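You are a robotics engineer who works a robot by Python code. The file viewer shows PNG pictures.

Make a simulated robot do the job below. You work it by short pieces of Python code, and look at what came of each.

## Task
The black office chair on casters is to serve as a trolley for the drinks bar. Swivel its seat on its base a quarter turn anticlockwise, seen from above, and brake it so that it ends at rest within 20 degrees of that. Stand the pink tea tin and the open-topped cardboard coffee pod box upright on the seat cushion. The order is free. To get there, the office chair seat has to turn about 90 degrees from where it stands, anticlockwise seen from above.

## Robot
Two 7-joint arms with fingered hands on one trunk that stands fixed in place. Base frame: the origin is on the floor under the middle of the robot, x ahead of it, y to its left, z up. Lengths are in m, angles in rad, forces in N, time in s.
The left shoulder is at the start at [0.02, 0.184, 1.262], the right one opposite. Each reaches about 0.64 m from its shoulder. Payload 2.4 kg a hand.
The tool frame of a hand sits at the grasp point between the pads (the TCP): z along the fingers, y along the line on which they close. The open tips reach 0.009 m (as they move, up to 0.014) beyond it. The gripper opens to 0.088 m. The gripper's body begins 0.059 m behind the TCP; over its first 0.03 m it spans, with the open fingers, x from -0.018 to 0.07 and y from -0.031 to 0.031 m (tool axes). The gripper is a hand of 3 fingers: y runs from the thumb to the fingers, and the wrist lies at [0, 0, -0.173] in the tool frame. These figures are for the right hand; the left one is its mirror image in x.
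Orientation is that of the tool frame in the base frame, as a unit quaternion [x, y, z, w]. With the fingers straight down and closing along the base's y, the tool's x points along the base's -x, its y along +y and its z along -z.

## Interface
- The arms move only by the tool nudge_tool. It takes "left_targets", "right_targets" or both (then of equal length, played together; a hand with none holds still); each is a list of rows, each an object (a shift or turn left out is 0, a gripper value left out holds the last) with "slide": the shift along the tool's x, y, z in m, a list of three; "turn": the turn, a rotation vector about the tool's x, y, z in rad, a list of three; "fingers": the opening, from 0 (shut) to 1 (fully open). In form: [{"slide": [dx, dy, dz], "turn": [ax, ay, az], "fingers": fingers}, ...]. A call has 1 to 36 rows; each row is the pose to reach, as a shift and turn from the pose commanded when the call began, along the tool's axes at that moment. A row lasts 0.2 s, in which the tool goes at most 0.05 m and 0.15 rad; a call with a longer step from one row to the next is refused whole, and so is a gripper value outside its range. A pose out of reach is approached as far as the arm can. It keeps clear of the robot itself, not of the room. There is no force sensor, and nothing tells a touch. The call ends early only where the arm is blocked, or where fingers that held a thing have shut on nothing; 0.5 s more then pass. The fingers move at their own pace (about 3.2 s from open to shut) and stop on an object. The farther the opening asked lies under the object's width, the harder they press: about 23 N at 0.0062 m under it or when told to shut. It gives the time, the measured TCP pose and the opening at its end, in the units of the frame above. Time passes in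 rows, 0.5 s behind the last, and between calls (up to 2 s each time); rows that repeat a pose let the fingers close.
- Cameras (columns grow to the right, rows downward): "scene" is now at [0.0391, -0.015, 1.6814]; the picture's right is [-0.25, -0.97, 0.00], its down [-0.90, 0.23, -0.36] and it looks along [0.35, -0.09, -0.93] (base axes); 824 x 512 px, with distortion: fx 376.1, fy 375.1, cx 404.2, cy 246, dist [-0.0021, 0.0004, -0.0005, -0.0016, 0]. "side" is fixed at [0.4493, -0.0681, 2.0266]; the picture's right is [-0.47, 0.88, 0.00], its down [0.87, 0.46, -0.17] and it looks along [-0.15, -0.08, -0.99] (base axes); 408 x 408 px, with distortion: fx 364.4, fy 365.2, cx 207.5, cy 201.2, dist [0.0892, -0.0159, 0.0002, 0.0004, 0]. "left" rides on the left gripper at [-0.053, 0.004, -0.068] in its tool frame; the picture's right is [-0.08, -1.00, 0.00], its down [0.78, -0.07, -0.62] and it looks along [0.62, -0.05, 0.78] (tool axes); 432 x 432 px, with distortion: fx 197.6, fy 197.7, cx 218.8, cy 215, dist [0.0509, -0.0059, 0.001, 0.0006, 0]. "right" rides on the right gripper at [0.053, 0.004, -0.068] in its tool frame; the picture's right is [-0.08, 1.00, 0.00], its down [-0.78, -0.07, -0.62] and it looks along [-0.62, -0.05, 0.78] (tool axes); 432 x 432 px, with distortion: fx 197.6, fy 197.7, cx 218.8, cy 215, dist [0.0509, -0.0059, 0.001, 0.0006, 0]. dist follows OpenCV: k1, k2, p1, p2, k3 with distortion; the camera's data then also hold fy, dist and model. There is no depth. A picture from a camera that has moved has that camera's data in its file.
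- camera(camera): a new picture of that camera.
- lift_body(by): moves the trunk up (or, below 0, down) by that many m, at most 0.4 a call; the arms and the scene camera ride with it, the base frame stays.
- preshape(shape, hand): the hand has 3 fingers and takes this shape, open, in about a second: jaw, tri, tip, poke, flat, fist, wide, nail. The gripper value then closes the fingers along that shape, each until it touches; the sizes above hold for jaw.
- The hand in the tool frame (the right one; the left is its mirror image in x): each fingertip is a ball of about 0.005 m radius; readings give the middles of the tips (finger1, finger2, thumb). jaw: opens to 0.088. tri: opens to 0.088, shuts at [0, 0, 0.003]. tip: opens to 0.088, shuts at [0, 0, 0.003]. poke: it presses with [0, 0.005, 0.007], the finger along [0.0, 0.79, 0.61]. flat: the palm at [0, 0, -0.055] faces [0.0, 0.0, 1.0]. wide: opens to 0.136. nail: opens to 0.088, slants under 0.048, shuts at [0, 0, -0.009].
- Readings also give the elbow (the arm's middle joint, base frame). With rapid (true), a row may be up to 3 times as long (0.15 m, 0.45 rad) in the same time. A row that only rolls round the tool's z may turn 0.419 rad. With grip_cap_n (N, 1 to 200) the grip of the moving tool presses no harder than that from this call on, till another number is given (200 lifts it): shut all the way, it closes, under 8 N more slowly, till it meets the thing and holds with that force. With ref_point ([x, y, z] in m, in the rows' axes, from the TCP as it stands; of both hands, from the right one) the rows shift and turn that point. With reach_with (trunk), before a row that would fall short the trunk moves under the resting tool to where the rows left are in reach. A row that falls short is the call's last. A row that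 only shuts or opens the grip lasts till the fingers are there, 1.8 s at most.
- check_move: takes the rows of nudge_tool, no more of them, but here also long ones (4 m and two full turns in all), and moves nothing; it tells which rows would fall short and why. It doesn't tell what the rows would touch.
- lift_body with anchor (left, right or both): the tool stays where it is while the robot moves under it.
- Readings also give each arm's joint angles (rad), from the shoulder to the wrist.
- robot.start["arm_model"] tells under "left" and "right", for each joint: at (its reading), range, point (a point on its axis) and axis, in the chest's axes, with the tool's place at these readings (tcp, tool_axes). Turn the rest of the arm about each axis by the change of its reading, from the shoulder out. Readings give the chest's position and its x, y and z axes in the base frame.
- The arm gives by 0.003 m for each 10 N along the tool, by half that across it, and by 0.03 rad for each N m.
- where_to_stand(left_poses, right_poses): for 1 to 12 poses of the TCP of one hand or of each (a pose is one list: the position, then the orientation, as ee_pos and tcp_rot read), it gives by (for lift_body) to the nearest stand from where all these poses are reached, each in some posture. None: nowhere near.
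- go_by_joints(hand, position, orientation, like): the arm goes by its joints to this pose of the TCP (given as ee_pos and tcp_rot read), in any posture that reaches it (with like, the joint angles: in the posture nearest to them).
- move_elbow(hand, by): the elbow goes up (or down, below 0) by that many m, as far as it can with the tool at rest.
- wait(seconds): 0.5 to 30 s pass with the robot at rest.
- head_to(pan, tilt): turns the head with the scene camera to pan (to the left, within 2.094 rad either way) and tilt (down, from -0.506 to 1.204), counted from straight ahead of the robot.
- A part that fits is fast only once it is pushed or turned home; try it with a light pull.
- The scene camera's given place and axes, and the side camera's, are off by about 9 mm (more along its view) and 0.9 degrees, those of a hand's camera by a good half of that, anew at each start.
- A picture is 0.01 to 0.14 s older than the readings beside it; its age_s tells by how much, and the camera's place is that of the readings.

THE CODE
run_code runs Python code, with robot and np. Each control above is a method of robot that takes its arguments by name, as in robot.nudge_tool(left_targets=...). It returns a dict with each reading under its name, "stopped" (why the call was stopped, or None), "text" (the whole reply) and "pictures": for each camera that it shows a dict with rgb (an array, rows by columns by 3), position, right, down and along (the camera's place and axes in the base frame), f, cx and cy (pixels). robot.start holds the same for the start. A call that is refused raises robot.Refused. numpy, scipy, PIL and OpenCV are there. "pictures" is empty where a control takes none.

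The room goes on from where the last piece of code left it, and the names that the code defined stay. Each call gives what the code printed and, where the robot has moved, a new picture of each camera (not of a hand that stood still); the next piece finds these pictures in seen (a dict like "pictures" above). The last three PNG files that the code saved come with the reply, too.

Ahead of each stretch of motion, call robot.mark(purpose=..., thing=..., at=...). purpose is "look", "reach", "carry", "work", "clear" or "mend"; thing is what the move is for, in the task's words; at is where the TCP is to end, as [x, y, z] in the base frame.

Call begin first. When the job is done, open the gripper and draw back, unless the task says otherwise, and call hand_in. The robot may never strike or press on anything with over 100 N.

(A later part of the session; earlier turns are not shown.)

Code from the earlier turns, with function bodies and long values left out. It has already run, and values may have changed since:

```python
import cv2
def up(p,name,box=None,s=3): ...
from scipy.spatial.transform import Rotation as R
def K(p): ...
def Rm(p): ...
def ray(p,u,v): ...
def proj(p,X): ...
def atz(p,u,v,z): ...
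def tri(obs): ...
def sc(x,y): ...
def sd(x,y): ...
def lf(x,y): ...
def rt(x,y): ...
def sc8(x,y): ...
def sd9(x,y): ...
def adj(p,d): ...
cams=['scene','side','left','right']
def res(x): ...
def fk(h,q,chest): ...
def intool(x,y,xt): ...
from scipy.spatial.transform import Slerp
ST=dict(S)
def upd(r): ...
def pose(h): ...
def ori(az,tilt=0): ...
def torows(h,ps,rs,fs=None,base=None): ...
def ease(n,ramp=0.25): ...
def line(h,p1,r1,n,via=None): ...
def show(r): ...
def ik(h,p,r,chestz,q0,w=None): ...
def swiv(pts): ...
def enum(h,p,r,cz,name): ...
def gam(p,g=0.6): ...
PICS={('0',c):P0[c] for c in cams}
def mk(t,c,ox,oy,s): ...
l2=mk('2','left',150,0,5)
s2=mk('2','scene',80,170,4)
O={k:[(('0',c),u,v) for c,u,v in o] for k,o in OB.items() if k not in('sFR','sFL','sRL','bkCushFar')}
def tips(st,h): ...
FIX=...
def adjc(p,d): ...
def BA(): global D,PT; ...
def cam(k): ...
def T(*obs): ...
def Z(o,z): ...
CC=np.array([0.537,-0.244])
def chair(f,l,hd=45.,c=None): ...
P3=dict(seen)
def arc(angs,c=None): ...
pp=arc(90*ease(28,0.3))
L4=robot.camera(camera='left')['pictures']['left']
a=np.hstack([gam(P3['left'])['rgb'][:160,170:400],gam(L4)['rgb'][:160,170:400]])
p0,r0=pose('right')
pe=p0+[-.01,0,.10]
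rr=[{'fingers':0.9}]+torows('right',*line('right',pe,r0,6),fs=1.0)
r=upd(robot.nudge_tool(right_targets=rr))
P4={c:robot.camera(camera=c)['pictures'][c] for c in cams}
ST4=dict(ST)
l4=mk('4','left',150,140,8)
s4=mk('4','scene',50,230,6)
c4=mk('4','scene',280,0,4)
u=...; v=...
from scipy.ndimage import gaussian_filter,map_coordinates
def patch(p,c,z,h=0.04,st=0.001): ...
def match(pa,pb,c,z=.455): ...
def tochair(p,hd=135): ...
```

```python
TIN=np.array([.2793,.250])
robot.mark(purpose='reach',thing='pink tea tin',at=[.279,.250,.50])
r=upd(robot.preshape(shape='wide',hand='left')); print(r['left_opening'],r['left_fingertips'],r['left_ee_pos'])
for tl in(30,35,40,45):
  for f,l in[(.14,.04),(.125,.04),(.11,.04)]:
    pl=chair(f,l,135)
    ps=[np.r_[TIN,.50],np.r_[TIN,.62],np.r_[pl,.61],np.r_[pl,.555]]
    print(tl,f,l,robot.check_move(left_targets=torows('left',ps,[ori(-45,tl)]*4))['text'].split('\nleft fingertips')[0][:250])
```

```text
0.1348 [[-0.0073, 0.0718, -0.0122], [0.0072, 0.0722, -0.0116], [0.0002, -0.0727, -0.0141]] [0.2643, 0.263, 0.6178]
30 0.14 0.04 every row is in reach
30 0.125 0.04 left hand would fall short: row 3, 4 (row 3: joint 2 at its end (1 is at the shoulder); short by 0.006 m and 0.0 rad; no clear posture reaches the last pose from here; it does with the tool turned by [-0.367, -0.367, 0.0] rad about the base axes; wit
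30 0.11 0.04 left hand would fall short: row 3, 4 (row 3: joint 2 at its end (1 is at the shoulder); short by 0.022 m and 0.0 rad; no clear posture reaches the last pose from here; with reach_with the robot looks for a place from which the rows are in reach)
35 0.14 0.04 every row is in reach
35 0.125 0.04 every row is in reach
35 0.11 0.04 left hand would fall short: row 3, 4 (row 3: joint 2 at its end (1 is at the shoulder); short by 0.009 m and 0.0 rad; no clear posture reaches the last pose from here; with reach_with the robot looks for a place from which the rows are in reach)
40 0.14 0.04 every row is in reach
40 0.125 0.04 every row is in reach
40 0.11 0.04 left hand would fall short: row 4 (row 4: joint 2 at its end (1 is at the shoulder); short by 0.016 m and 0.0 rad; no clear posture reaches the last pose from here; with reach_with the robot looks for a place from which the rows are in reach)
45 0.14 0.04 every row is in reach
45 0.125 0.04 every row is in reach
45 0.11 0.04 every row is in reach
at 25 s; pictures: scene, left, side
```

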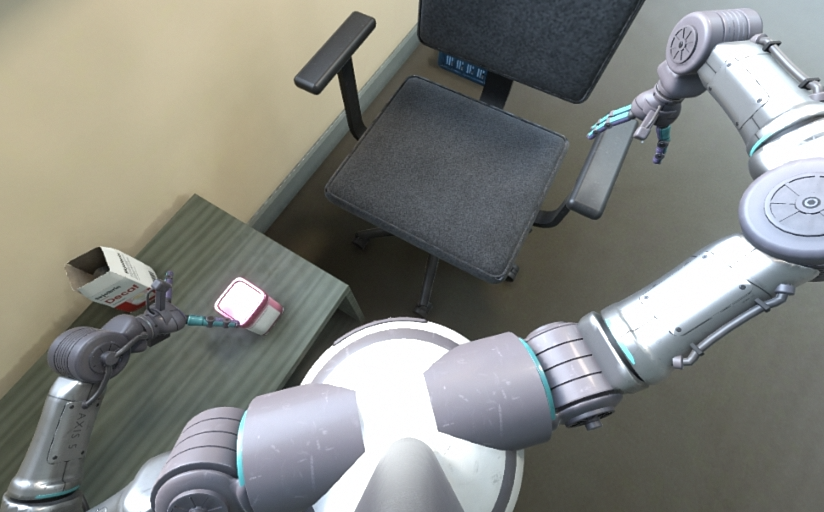

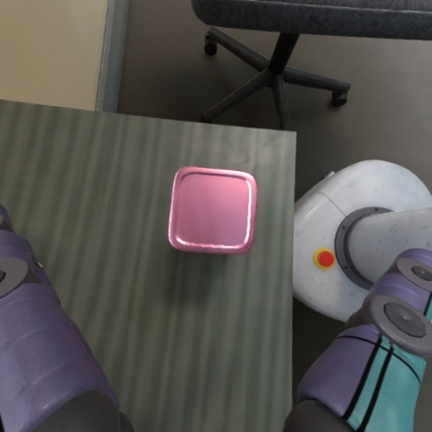

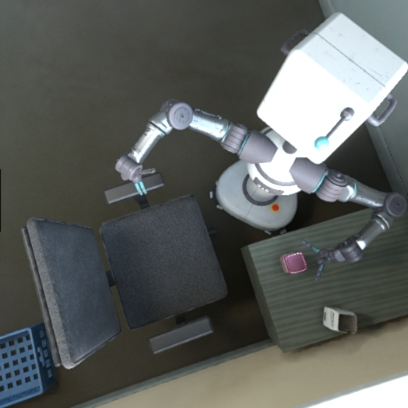

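```python
lr=torows('left',*line('left',np.r_[TIN+[-.002,.002],.501],ori(-45,35),8),fs=0.75)
r=upd(robot.nudge_tool(left_targets=lr)); show(r)
Q={c:robot.camera(camera=c)['pictures'][c] for c in('scene','left')}
up(Q['scene'],'a.png',(150,240,320,370),7); up(Q['left'],'b.png',None,2.5)
```

```text
time_s: 26.8
left_ee_pos: [0.279, 0.2499, 0.5033]
left_tcp_rot: [0.364, 0.88, -0.121, 0.28]
left_opening: 0.1004
left_shape: wide
left_fingertips: [[-0.0074, 0.0555, -0.0001], [0.0077, 0.0572, -0.0014], [-0.0001, -0.0585, -0.0027]]
left_joint angles: [2.161, 1.367, 0.201, 2.1, 1.244, 0.222, -1.592]
left_elbow: [0.0791, 0.4176, 0.7971]
right_ee_pos: [0.3007, -0.4149, 0.7492]
right_tcp_rot: [0.385, 0.923, 0.002, -0.002]
right_opening: 0.0875
right_shape: jaw
right_fingertips: [[0.0078, 0.0482, 0.0043], [-0.0078, 0.0492, 0.0043], [-0.0006, -0.0502, 0.0022]]
right_joint angles: [2.878, 0.866, 0.009, 1.377, -0.834, -1.445, -0.925]
right_elbow: [0.0857, -0.3678, 0.935]
left joints allow a turn about the tool's z of: [5.061, -4.712]
trunk travel left (down, up): [-0.003, 0.827]
chest position: [-0.0005, -0.0014, 0.7905]
chest axes: [[1.0, 0.0001, 0.0002], [-0.0001, 1.0, 0.0001], [-0.0002, -0.0001, 1.0]]
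head pan, tilt: [-0.248, 1.201]
at 27 s; pictures: scene, left, side, a.png, b.png
```

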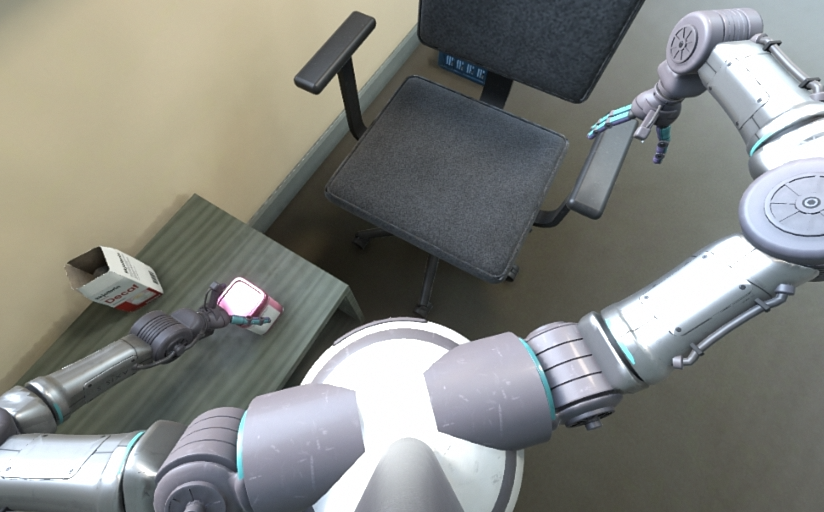

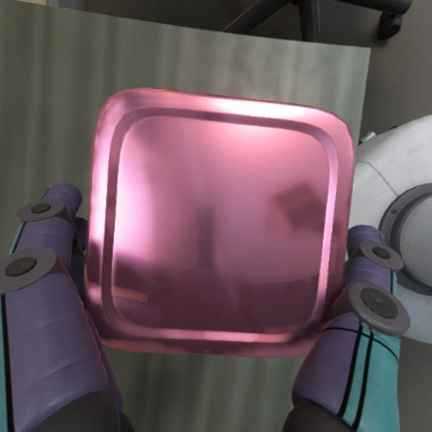

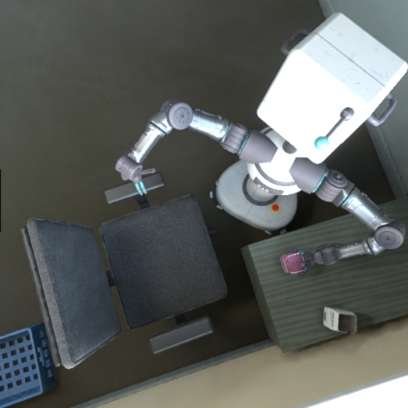

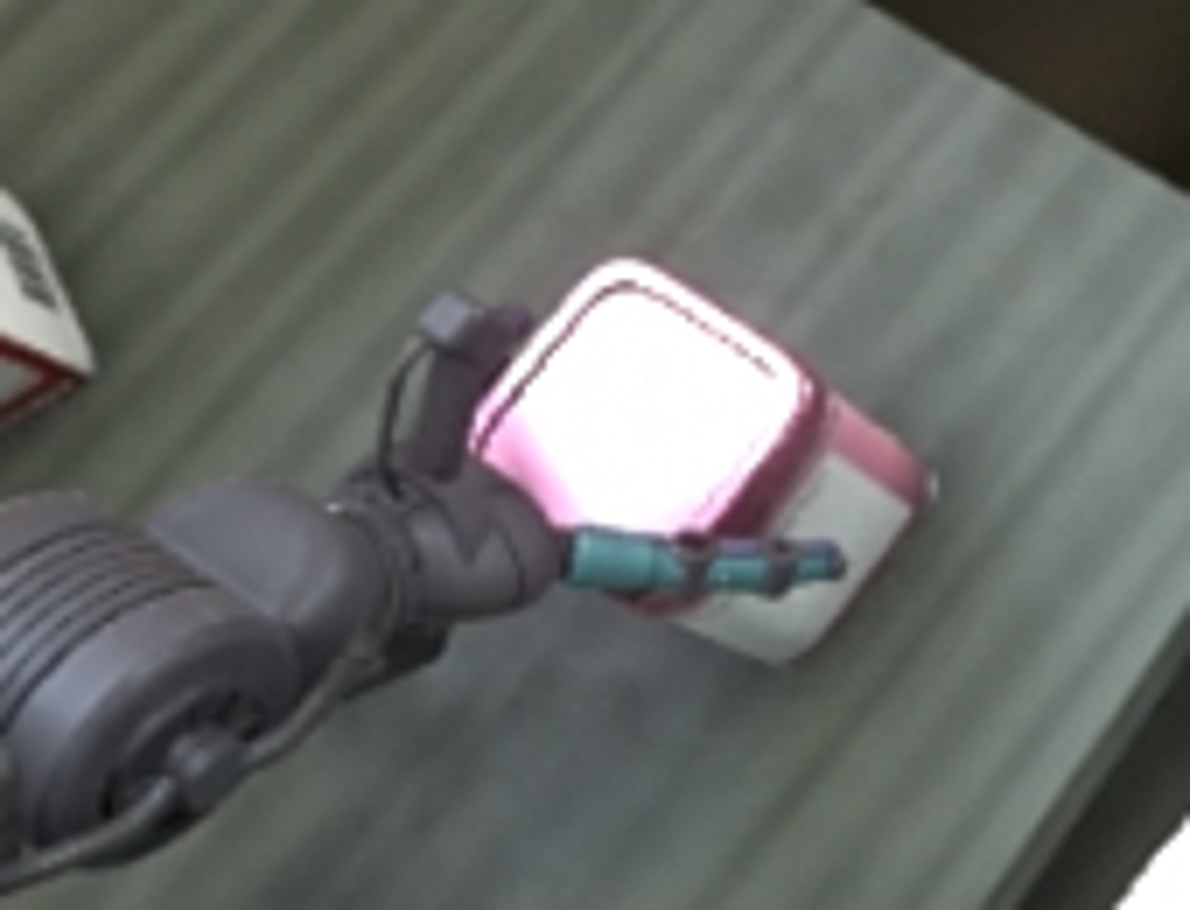

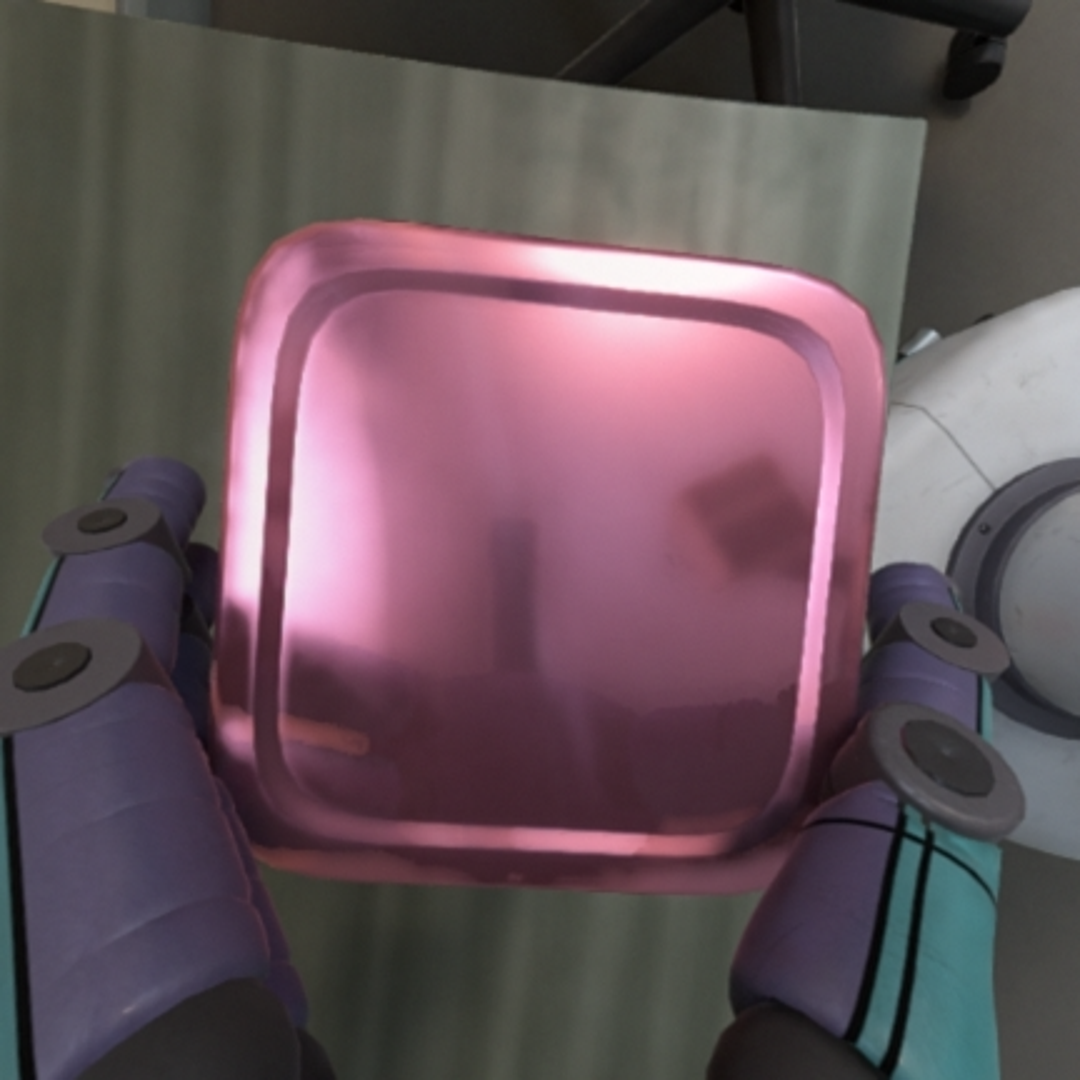

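```python
PICS.update({('5',c):Q[c] for c in Q}); ST5=dict(ST)
l5=mk('5','left',0,0,2.5); s5=mk('5','scene',150,240,7)
def outline(f,d,z):
    E={k:[Z(f(*p),z) for p in v] for k,v in d.items()}; m={k:np.mean(v,0) for k,v in E.items()}
    return np.round([(m['L']-m['R'])@u,(m['B']-m['T'])@v],4),((u*((m['L']+m['R'])@u)+v*((m['B']+m['T'])@v))/2).round(4)[:2]
for z in(.514,.518,.522,.526):
    print(z,outline(l4,dict(L=[(185,350),(146,750)],R=[(858,400),(836,780)],T=[(350,208),(720,243)],B=[(300,895),(690,916)]),z),
      outline(l5,dict(L=[(230,380),(214,680)],R=[(886,400),(860,680)],T=[(400,221),(750,263)],B=[(350,881),(700,894)]),z))
O['cabNear']+=[l5(925,120),c4(274,1141)]
O['tinTop']+=[l4(508,555),s4(1140,425),l5(548,557)]
O['boxA']+=[s4(357,245)];O['boxB']+=[s4(300,98)];O['boxC']+=[s4(97,208)];O['boxD']+=[s4(138,360)];O['boxA0']+=[s5(96,372)]
FIX+=[(tips(ST5,'left')[2],s5(826,558)),(tips(ST5,'left')[2],l5(905,595)),(tips(ST5,'left')[0],l5(172,490)),(tips(ST4,'left')[2],s4(1107,488)),(tips(ST4,'right')[0],c4(1243,543))]
BA()
for f,l in[(.12,.17),(.05,.17),(.05,.1),(-.05,.05)]:
    print(f,l,match(cam(('4','right')),cam(('4','scene')),chair(f,l,135)),match(cam(('3','right')),cam(('2','right')),chair(f,l,45)))
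```

```text
0.514 (array([0.0792, 0.08  ]), array([0.2793, 0.2496])) (array([0.0885, 0.0882]), array([0.277 , 0.2524]))
0.518 (array([0.0775, 0.0782]), array([0.2789, 0.2501])) (array([0.0833, 0.0831]), array([0.2775, 0.2523]))
0.522 (array([0.0758, 0.0765]), array([0.2785, 0.2506])) (array([0.0782, 0.078 ]), array([0.278 , 0.2522]))
0.526 (array([0.074 , 0.0747]), array([0.2782, 0.2511])) (array([0.073 , 0.0728]), array([0.2785, 0.2521]))
[[-0.0006  0.005  -0.0035  0.0236 -0.0107 -0.0048]
 [-0.0003 -0.0019  0.0017 -0.0029  0.0027  0.0025]
 [ 0.0013 -0.003   0.0061  0.0072 -0.0029 -0.0097]
 [-0.0004 -0.0048  0.0018  0.0102 -0.0043 -0.0038]] [ 0.4 -0.4 -1.3  0.4  0.1 -0.   0.8  0.  -0.8 -0.3  0.3 -0.5 -0.  -0.1
 -1.2  0.6  1.   0.8]
nFI [0.4399 0.0218 0.6585] [0.0, 0.6, 0.7, 0.6, 0.0, 0.9, 0.8]
nFO [0.4063 0.0555 0.6606] [0.5, 0.8, 0.7, 1.2, 0.3, 0.8, 1.0, 0.6]
nRI [ 0.2845 -0.1331  0.6614] [0.8, 0.4, 0.7, 0.9, 1.1, 0.2, 0.4, 1.2]
nRO [ 0.2503 -0.0984  0.6646] [0.8, 0.4, 0.7, 1.0, 0.9, 0.3, 0.5, 1.5]
fFO [ 0.8367 -0.3744  0.6641] [0.7, 0.2, 0.9]
fFI [ 0.807  -0.3402  0.655 ] [0.6, 0.2, 0.4]
fRO [ 0.682  -0.5301  0.6593] [0.4, 0.8, 0.4]
fRI [ 0.6481 -0.495   0.6554] [0.7, 0.5, 0.2]
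cabFar [0.6206 0.3823 0.4084] [0.7, 0.2, 0.7, 0.3, 0.6, 0.2]
cabNear [0.2986 0.057  0.4086] [0.3, 1.3, 3.3, 0.5, 0.5, 0.5, 0.6, 0.8, 0.1, 0.3]
boxA [0.3809 0.4651 0.5599] [0.2, 0.2, 0.2, 0.5, 0.6, 0.3]
boxB [0.4361 0.4852 0.5586] [0.3, 0.3, 0.9, 0.2, 1.3, 0.4]
boxC [0.4138 0.546  0.5563] [0.3, 0.4, 0.8, 0.3, 0.3]
boxD [0.3549 0.5212 0.5655] [0.2, 0.5, 0.7, 0.8, 0.8, 0.5]
tinTop [0.2801 0.2495 0.5195] [0.2, 0.0, 0.6, 0.6, 0.8, 1.0, 0.4, 1.2, 1.1, 0.2]
crate [ 1.6349 -0.7641  0.1137] [0.2, 0.4]
crate2 [ 1.2971 -0.4612  0.1838] [0.4, 0.9, 0.3]
bkShellFar [ 0.4708 -0.5872  0.9469] [0.5, 0.5, 0.4]
bkShellNear [ 0.1931 -0.3136  0.9421] [0.1, 0.2]
estop [0.0606 0.1043 0.2636] [0.4, 0.6, 0.7, 0.1, 0.1, 0.5]
boxA0 [0.3766 0.4559 0.4092] [0.5, 0.3, 0.3, 1.4, 0.4, 0.3]
leg1 [0.5779 0.027  0.0711] [0.2, 0.5, 0.5]
leg2 [ 0.2917 -0.1283  0.0551] [1.5, 1.5, 1.3]
0.12 0.17 (0.29, array([ 0.002, -0.006]), array([ 0.3302, -0.2819,  0.4645])) (0.93, array([0.018, 0.014]), array([ 0.5124, -0.0329,  0.4496]))
0.05 0.17 (0.75, array([ 0.002, -0.005]), array([ 0.3788, -0.3299,  0.4643])) (0.2, array([-0.018,  0.013]), array([ 0.4328, -0.0516,  0.5498]))
0.05 0.1 (0.87, array([ 0.001, -0.006]), array([ 0.4267, -0.2819,  0.4646])) (0.9, array([-0.001,  0.003]), array([ 0.4979, -0.1309,  0.4663]))
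-0.05 0.05 (0.85, array([-0.001, -0.005]), array([ 0.5302, -0.3162,  0.4638])) (0.91, array([0.   , 0.003]), array([ 0.465 , -0.2365,  0.4623]))
at 27 s; pictures: none, as the robot has not moved
```

```python
p0,r0=pose('left')
lr=torows('left',[p0+[0,0,.004]]*2,[r0]*2,fs=[0.68,0.45])
r=upd(robot.nudge_tool(left_targets=lr,grip_cap_n=18)); print(r['stopped'],r['left_ee_pos'],r['left_opening'],r['left_fingertips'])
Q={c:robot.camera(camera=c)['pictures'][c] for c in('scene','left')}
up(Q['scene'],'a.png',(150,240,320,370),6)
```

```text
None [0.2778, 0.2514, 0.5063] 0.093 [[-0.0078, 0.0499, 0.0026], [0.008, 0.0543, 0.0003], [-0.0005, -0.0527, 0.0007]]
at 28 s; pictures: scene, left, side, a.png
```

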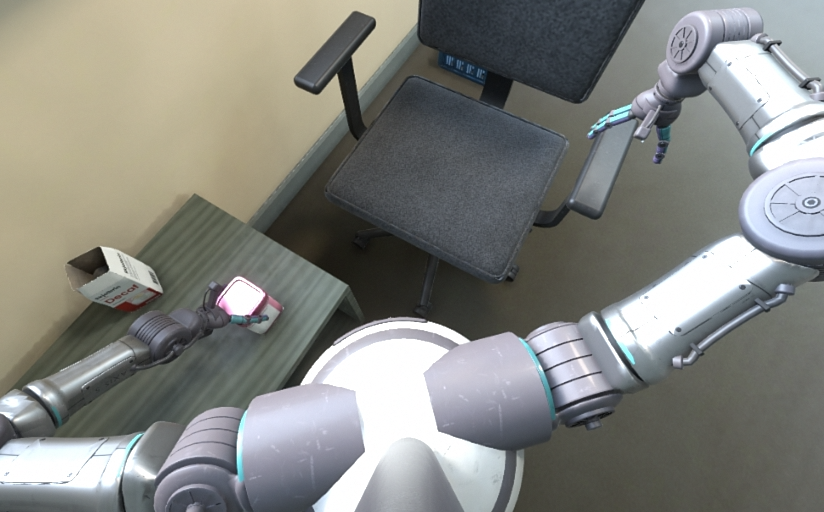

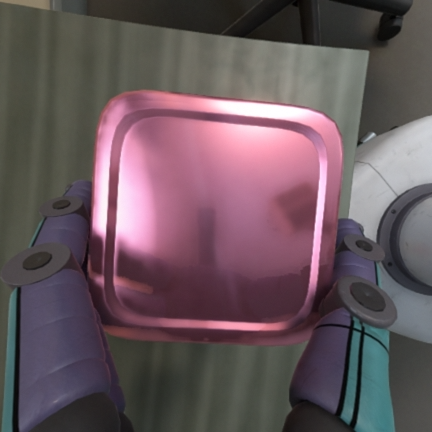

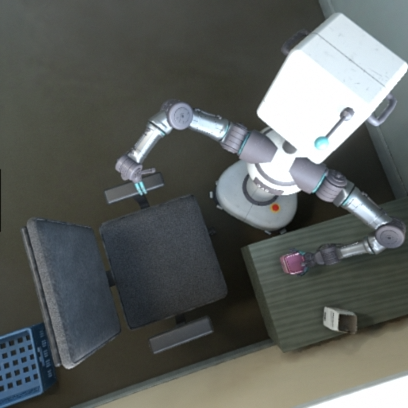

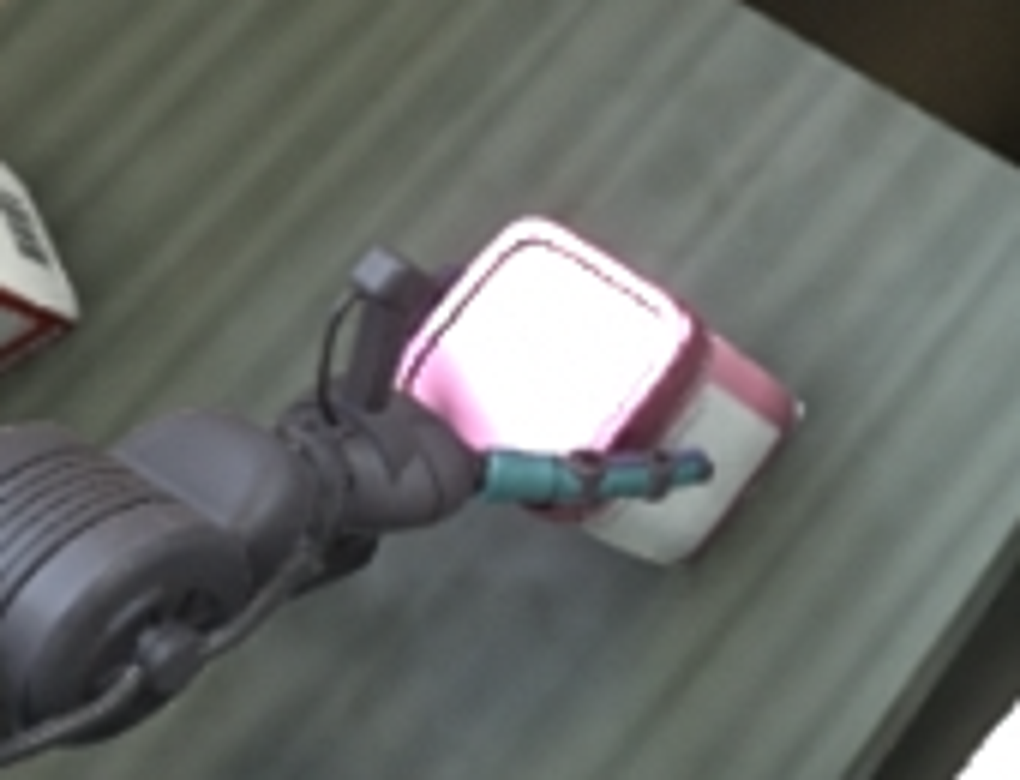

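```python
G0=Q; p0,r0=pose('left'); PG=p0.copy()
PL=chair(.13,.035,135)
robot.mark(purpose='carry',thing='pink tea tin',at=[float(PL[0]),float(PL[1]),.565])
lr=torows('left',[p0+[0,0,z] for z in(.003,.009,.015)],[r0]*3)
r=upd(robot.nudge_tool(left_targets=lr)); print(r['stopped'],r['left_ee_pos'],r['left_opening'],r['left_fingertips'])
Q={c:robot.camera(camera=c)['pictures'][c] for c in('scene','left')}
up(Q['scene'],'a.png',(150,240,320,370),6)
up({'rgb':np.hstack([G0['left']['rgb'],Q['left']['rgb']])},'b.png',None,1.7)
```

```text
None [0.279, 0.2515, 0.52] 0.0823 [[-0.0077, 0.0432, 0.0043], [0.0082, 0.0452, 0.0047], [0.0001, -0.0461, 0.0029]]
at 29 s; pictures: scene, left, side, a.png, b.png
```

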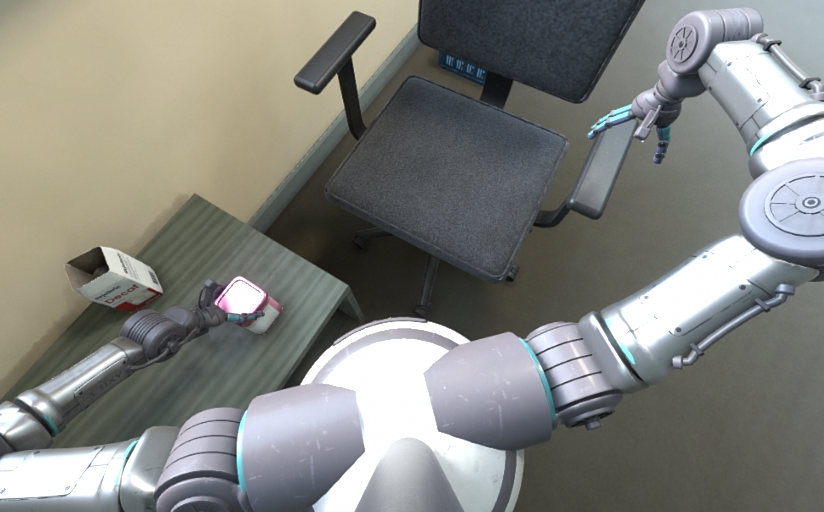

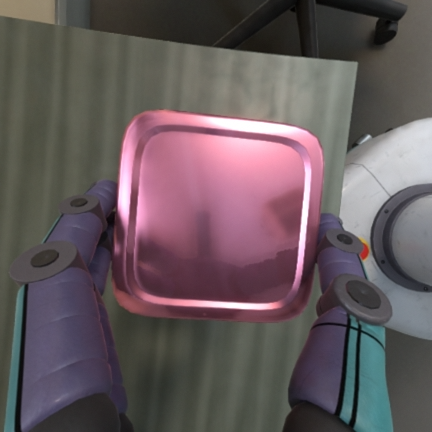

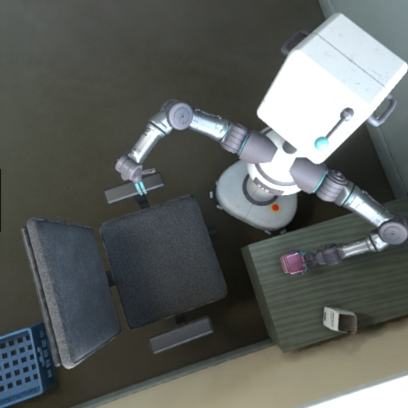

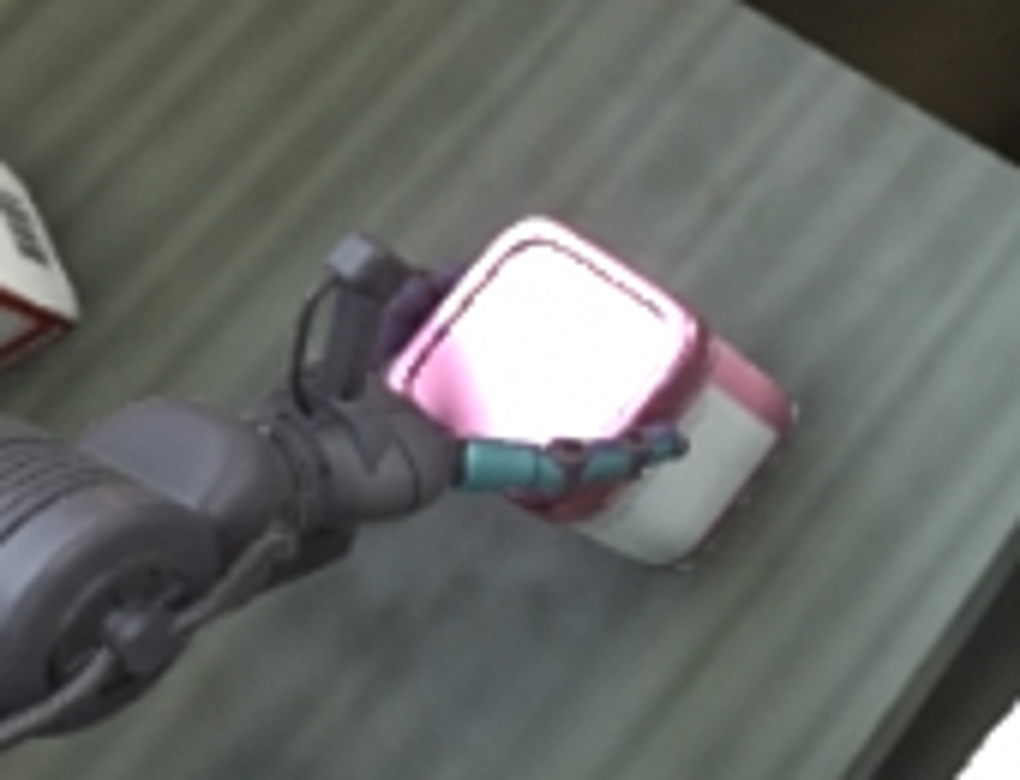

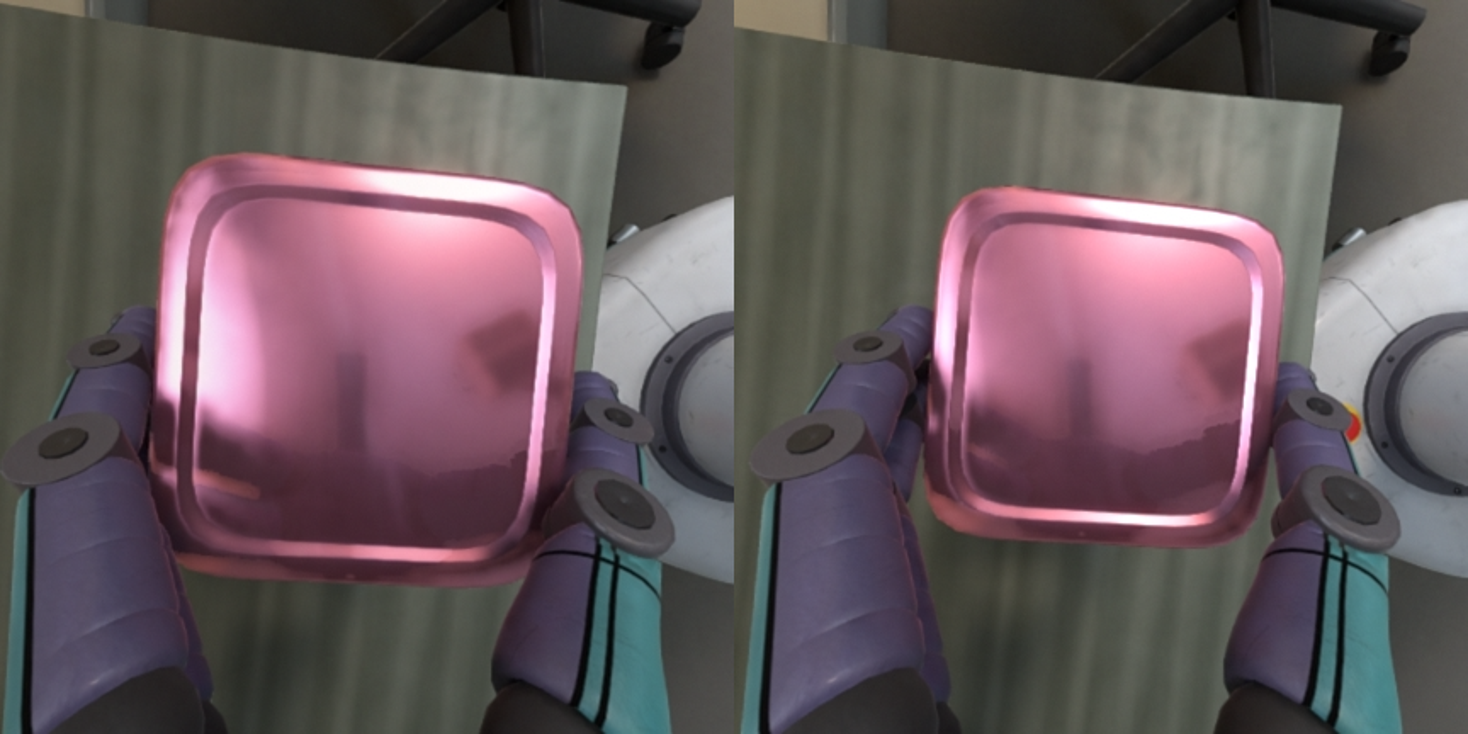

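```python
G1=Q; p0,r0=pose('left')
lr=torows('left',[p0+[0,0,z] for z in(.002,.006,.010)],[r0]*3)
r=upd(robot.nudge_tool(left_targets=lr)); print(r['stopped'],r['left_ee_pos'],r['left_opening'],r['left_fingertips'])
Q={c:robot.camera(camera=c)['pictures'][c] for c in('scene','left')}
up(Q['scene'],'a.png',(150,240,320,370),6)
up({'rgb':np.hstack([G1['left']['rgb'],Q['left']['rgb']])},'b.png',None,1.7)
```

```text
None [0.2768, 0.2528, 0.5301] 0.0789 [[-0.0078, 0.0418, 0.0054], [0.008, 0.0436, 0.0037], [-0.0004, -0.045, 0.0027]]
at 30 s; pictures: scene, left, side, a.png, b.png
```

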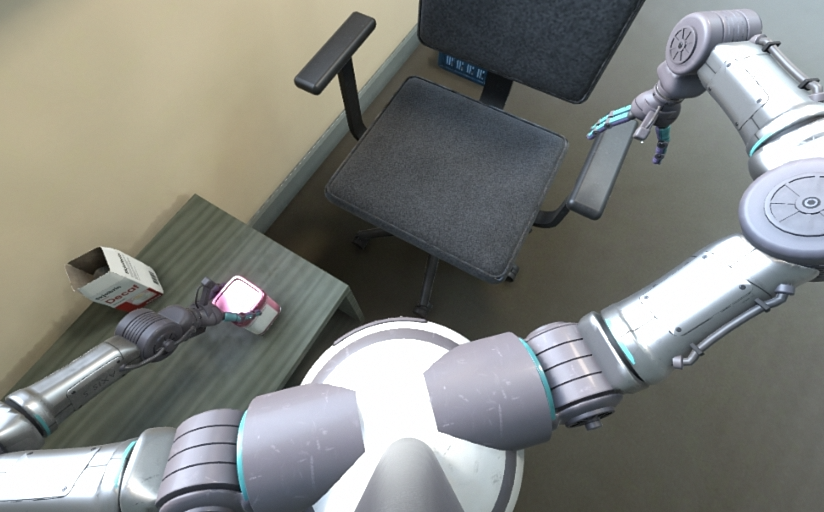

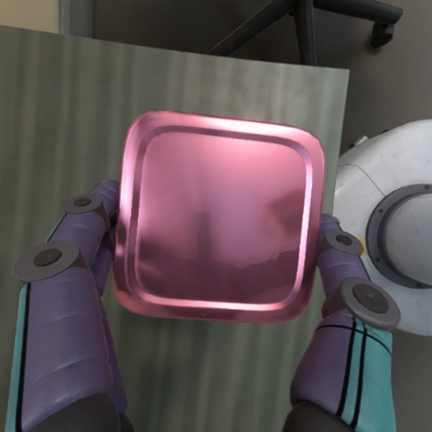

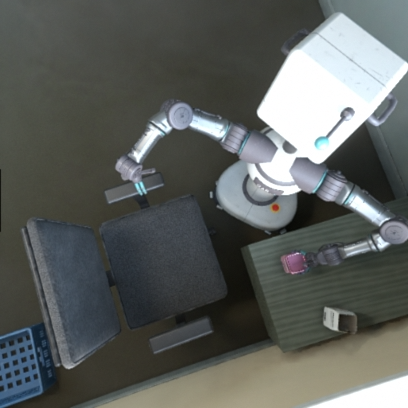

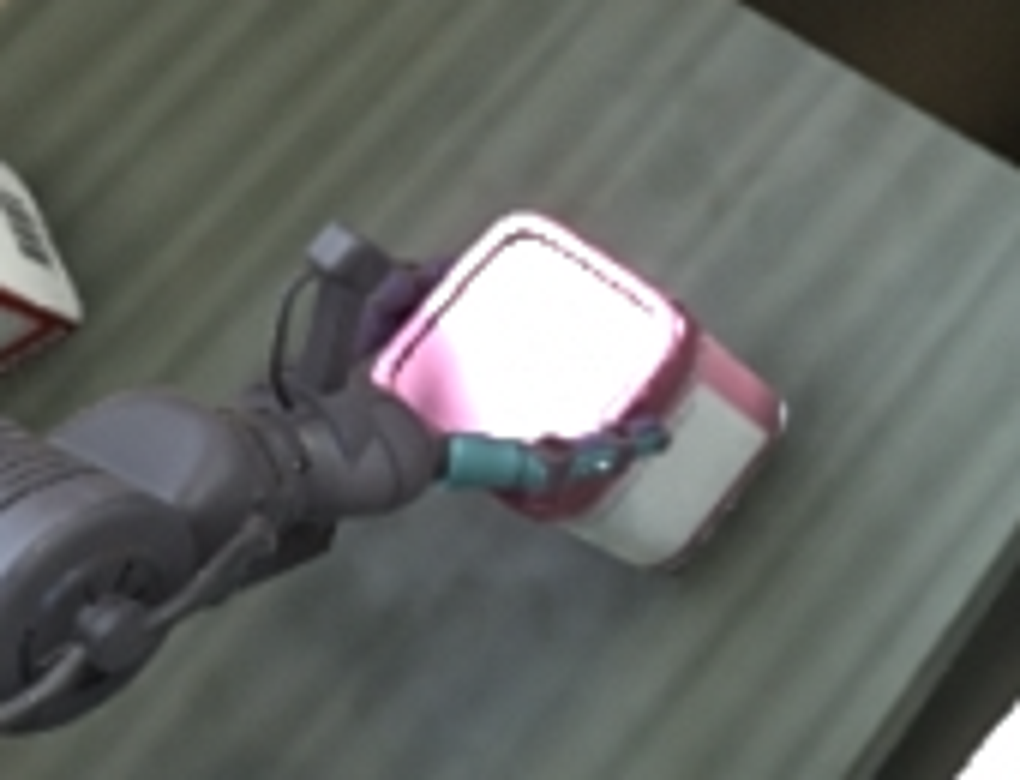

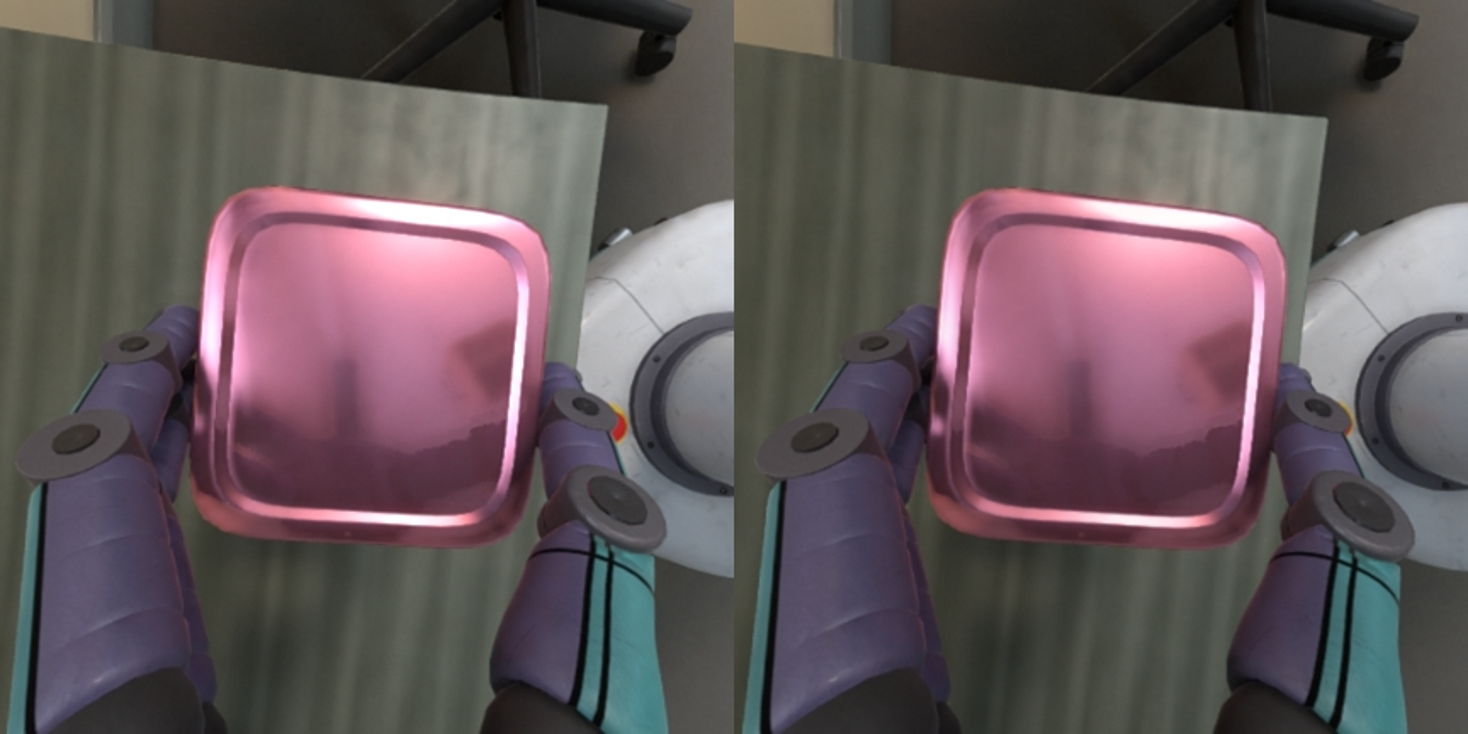

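```python
G2=Q
def bez(h,c1,c2,p1,r1,n,ramp=.3):
    p0,r0=pose(h); t=np.linspace(0,1,400)[:,None]
    B=(1-t)**3*p0+3*t*(1-t)**2*np.array(c1)+3*t*t*(1-t)*np.array(c2)+t**3*np.array(p1)
    L=np.r_[0,np.cumsum(np.linalg.norm(np.diff(B,axis=0),axis=1))]; L/=L[-1]; s=ease(n,ramp)
    sl=Slerp([0,1],R.concatenate([r0,r1]))
    return [np.array([np.interp(a,L,B[:,i]) for i in range(3)]) for a in s],[sl(min(a,1)) for a in s]
p0,r0=pose('left')
pp=bez('left',p0+[.01,-.02,.12],np.r_[PL+[-.01,.03],.65],np.r_[PL,.592],ori(-45,35),22)
print([(tochair(p)[0],round(p[2],3)) for p in pp[0]][::2])
lr=torows('left',*pp); t=robot.check_move(left_targets=lr)['text']; print(t)
if t.startswith('every'):
    r=upd(robot.nudge_tool(left_targets=lr)); print(r['stopped'],r['left_ee_pos'],r['left_tcp_rot'],r['left_opening'],r['left_joint angles'])
    Q={c:robot.camera(camera=c)['pictures'][c] for c in('scene','left','right')}
    up({'rgb':np.hstack([G2['left']['rgb'],Q['left']['rgb']])},'b.png',None,1.7)
    up(Q['scene'],'a.png',(330,130,560,290),5)
```

```text
[(np.float64(0.535), np.float64(0.533)), (np.float64(0.524), np.float64(0.557)), (np.float64(0.492), np.float64(0.586)), (np.float64(0.445), np.float64(0.607)), (np.float64(0.395), np.float64(0.62)), (np.float64(0.344), np.float64(0.627)), (np.float64(0.292), np.float64(0.63)), (np.float64(0.241), np.float64(0.628)), (np.float64(0.191), np.float64(0.622)), (np.float64(0.151), np.float64(0.609)), (np.float64(0.132), np.float64(0.595))]
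every row is in reach
left fingertips at the last pose, as now bent (base frame): [[0.457, -0.155, 0.591], [0.448, -0.145, 0.583], [0.39, -0.211, 0.588]]
None [0.4202, -0.1779, 0.5901] [0.365, 0.881, -0.115, 0.278] 0.0788 [1.621, -0.382, 1.107, 0.799, 1.669, 0.702, -1.082]
at 35 s; pictures: scene, left, side, b.png, a.png
```

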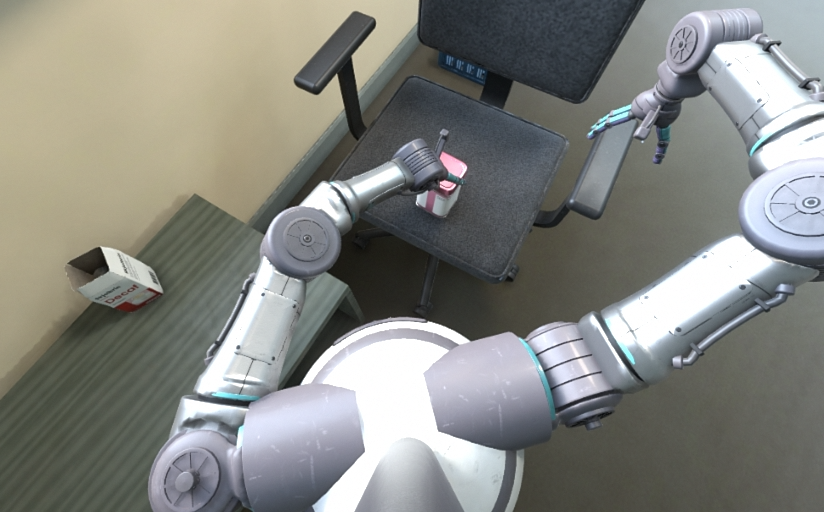

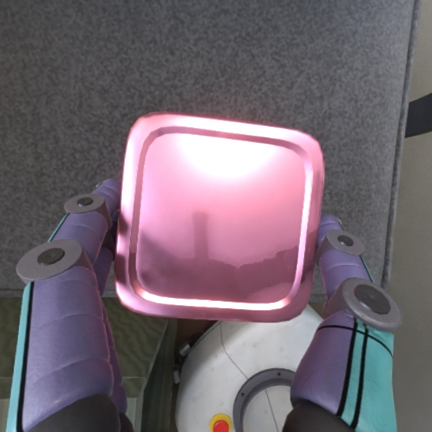

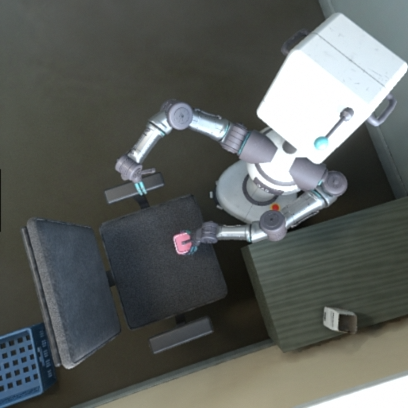

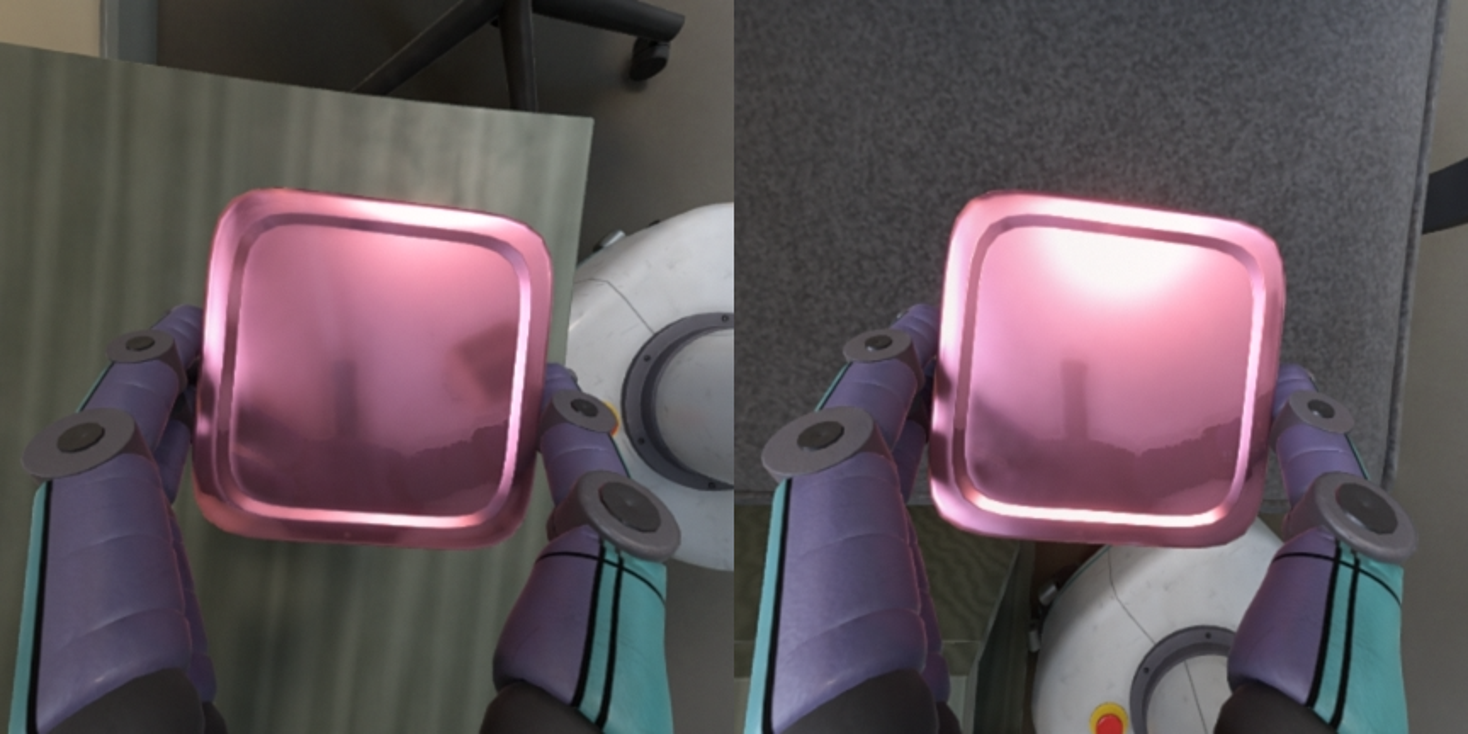

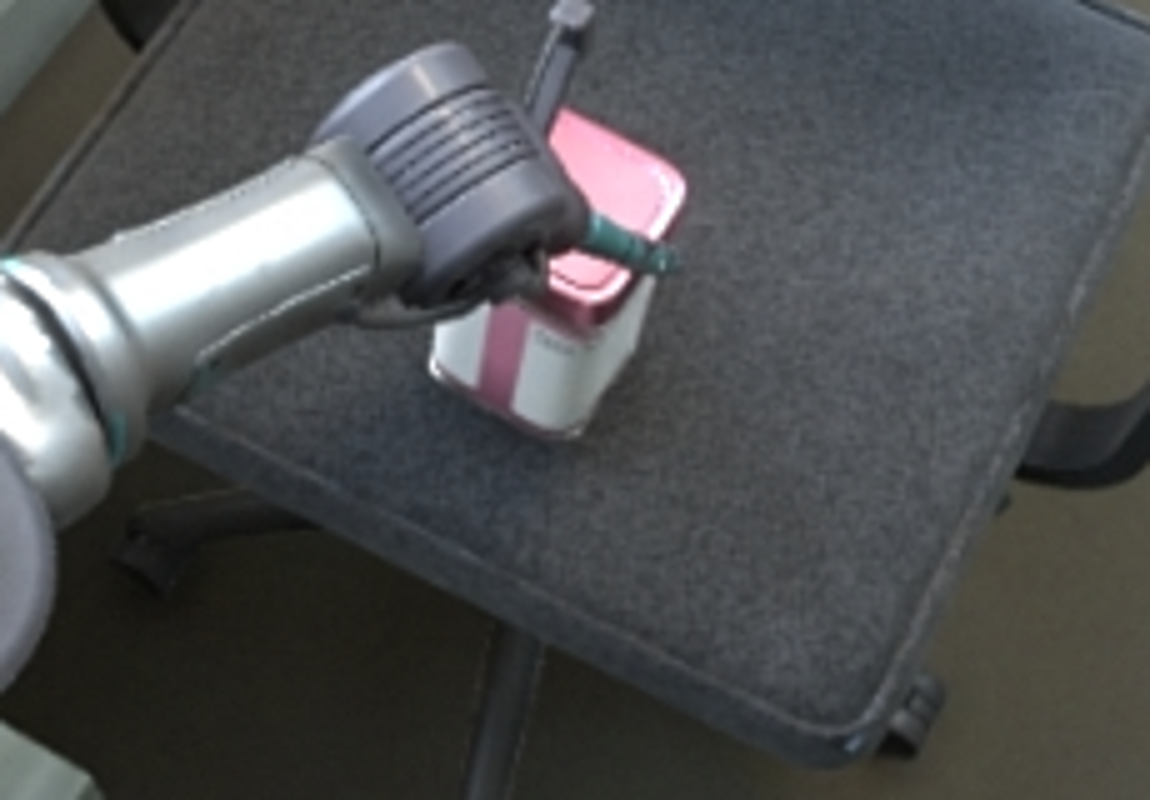

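```python
G3=Q; PICS.update({('6',c):Q[c] for c in Q})
for f,l in[(-.02,.03),(0.0,-.08),(.04,-.09),(.05,.17),(0,.15)]:
    print(f,l,match(cam(('6','left')),cam(('4','scene')),chair(f,l,135)))
s6=mk('6','scene',330,130,5)
print([tochair(Z(s6(*p),.478)) for p in[(445,390),(550,440),(600,405)]])
p0,r0=pose('left')
lr=torows('left',[p0+[0,0,-z] for z in(.005,.011,.015,.017)],[r0]*4)
r=upd(robot.nudge_tool(left_targets=lr)); print(r['stopped'],r['left_ee_pos'],r['left_tcp_rot'],r['left_opening'],r['left_fingertips'])
Q={c:robot.camera(camera=c)['pictures'][c] for c in('scene','left')}
up({'rgb':np.hstack([G3['left']['rgb'],Q['left']['rgb']])},'b.png',None,1.7)
up(Q['scene'],'a.png',(330,130,560,290),5)
```

```text
-0.02 0.03 (0.74, array([0.004, 0.001]), array([ 0.5219, -0.2718,  0.4725]))
0.0 -0.08 (0.75, array([ 0.002, -0.002]), array([ 0.5882, -0.1873,  0.4634]))
0.04 -0.09 (0.79, array([ 0.002, -0.003]), array([ 0.5665, -0.1532,  0.4648]))
0.05 0.17 (0.24, array([0.012, 0.004]), array([ 0.3852, -0.3175,  0.472 ]))
0 0.15 (0.59, array([0.009, 0.005]), array([ 0.4309, -0.3375,  0.4713]))
[array([0.167, 0.009]), array([0.165, 0.061]), array([0.138, 0.071])]
None [0.4195, -0.1773, 0.5744] [0.364, 0.881, -0.115, 0.279] 0.0785 [[-0.0082, 0.0415, 0.0054], [0.0082, 0.0426, 0.0041], [-0.0002, -0.0456, 0.0028]]
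at 36 s; pictures: scene, left, side, b.png, a.png
```

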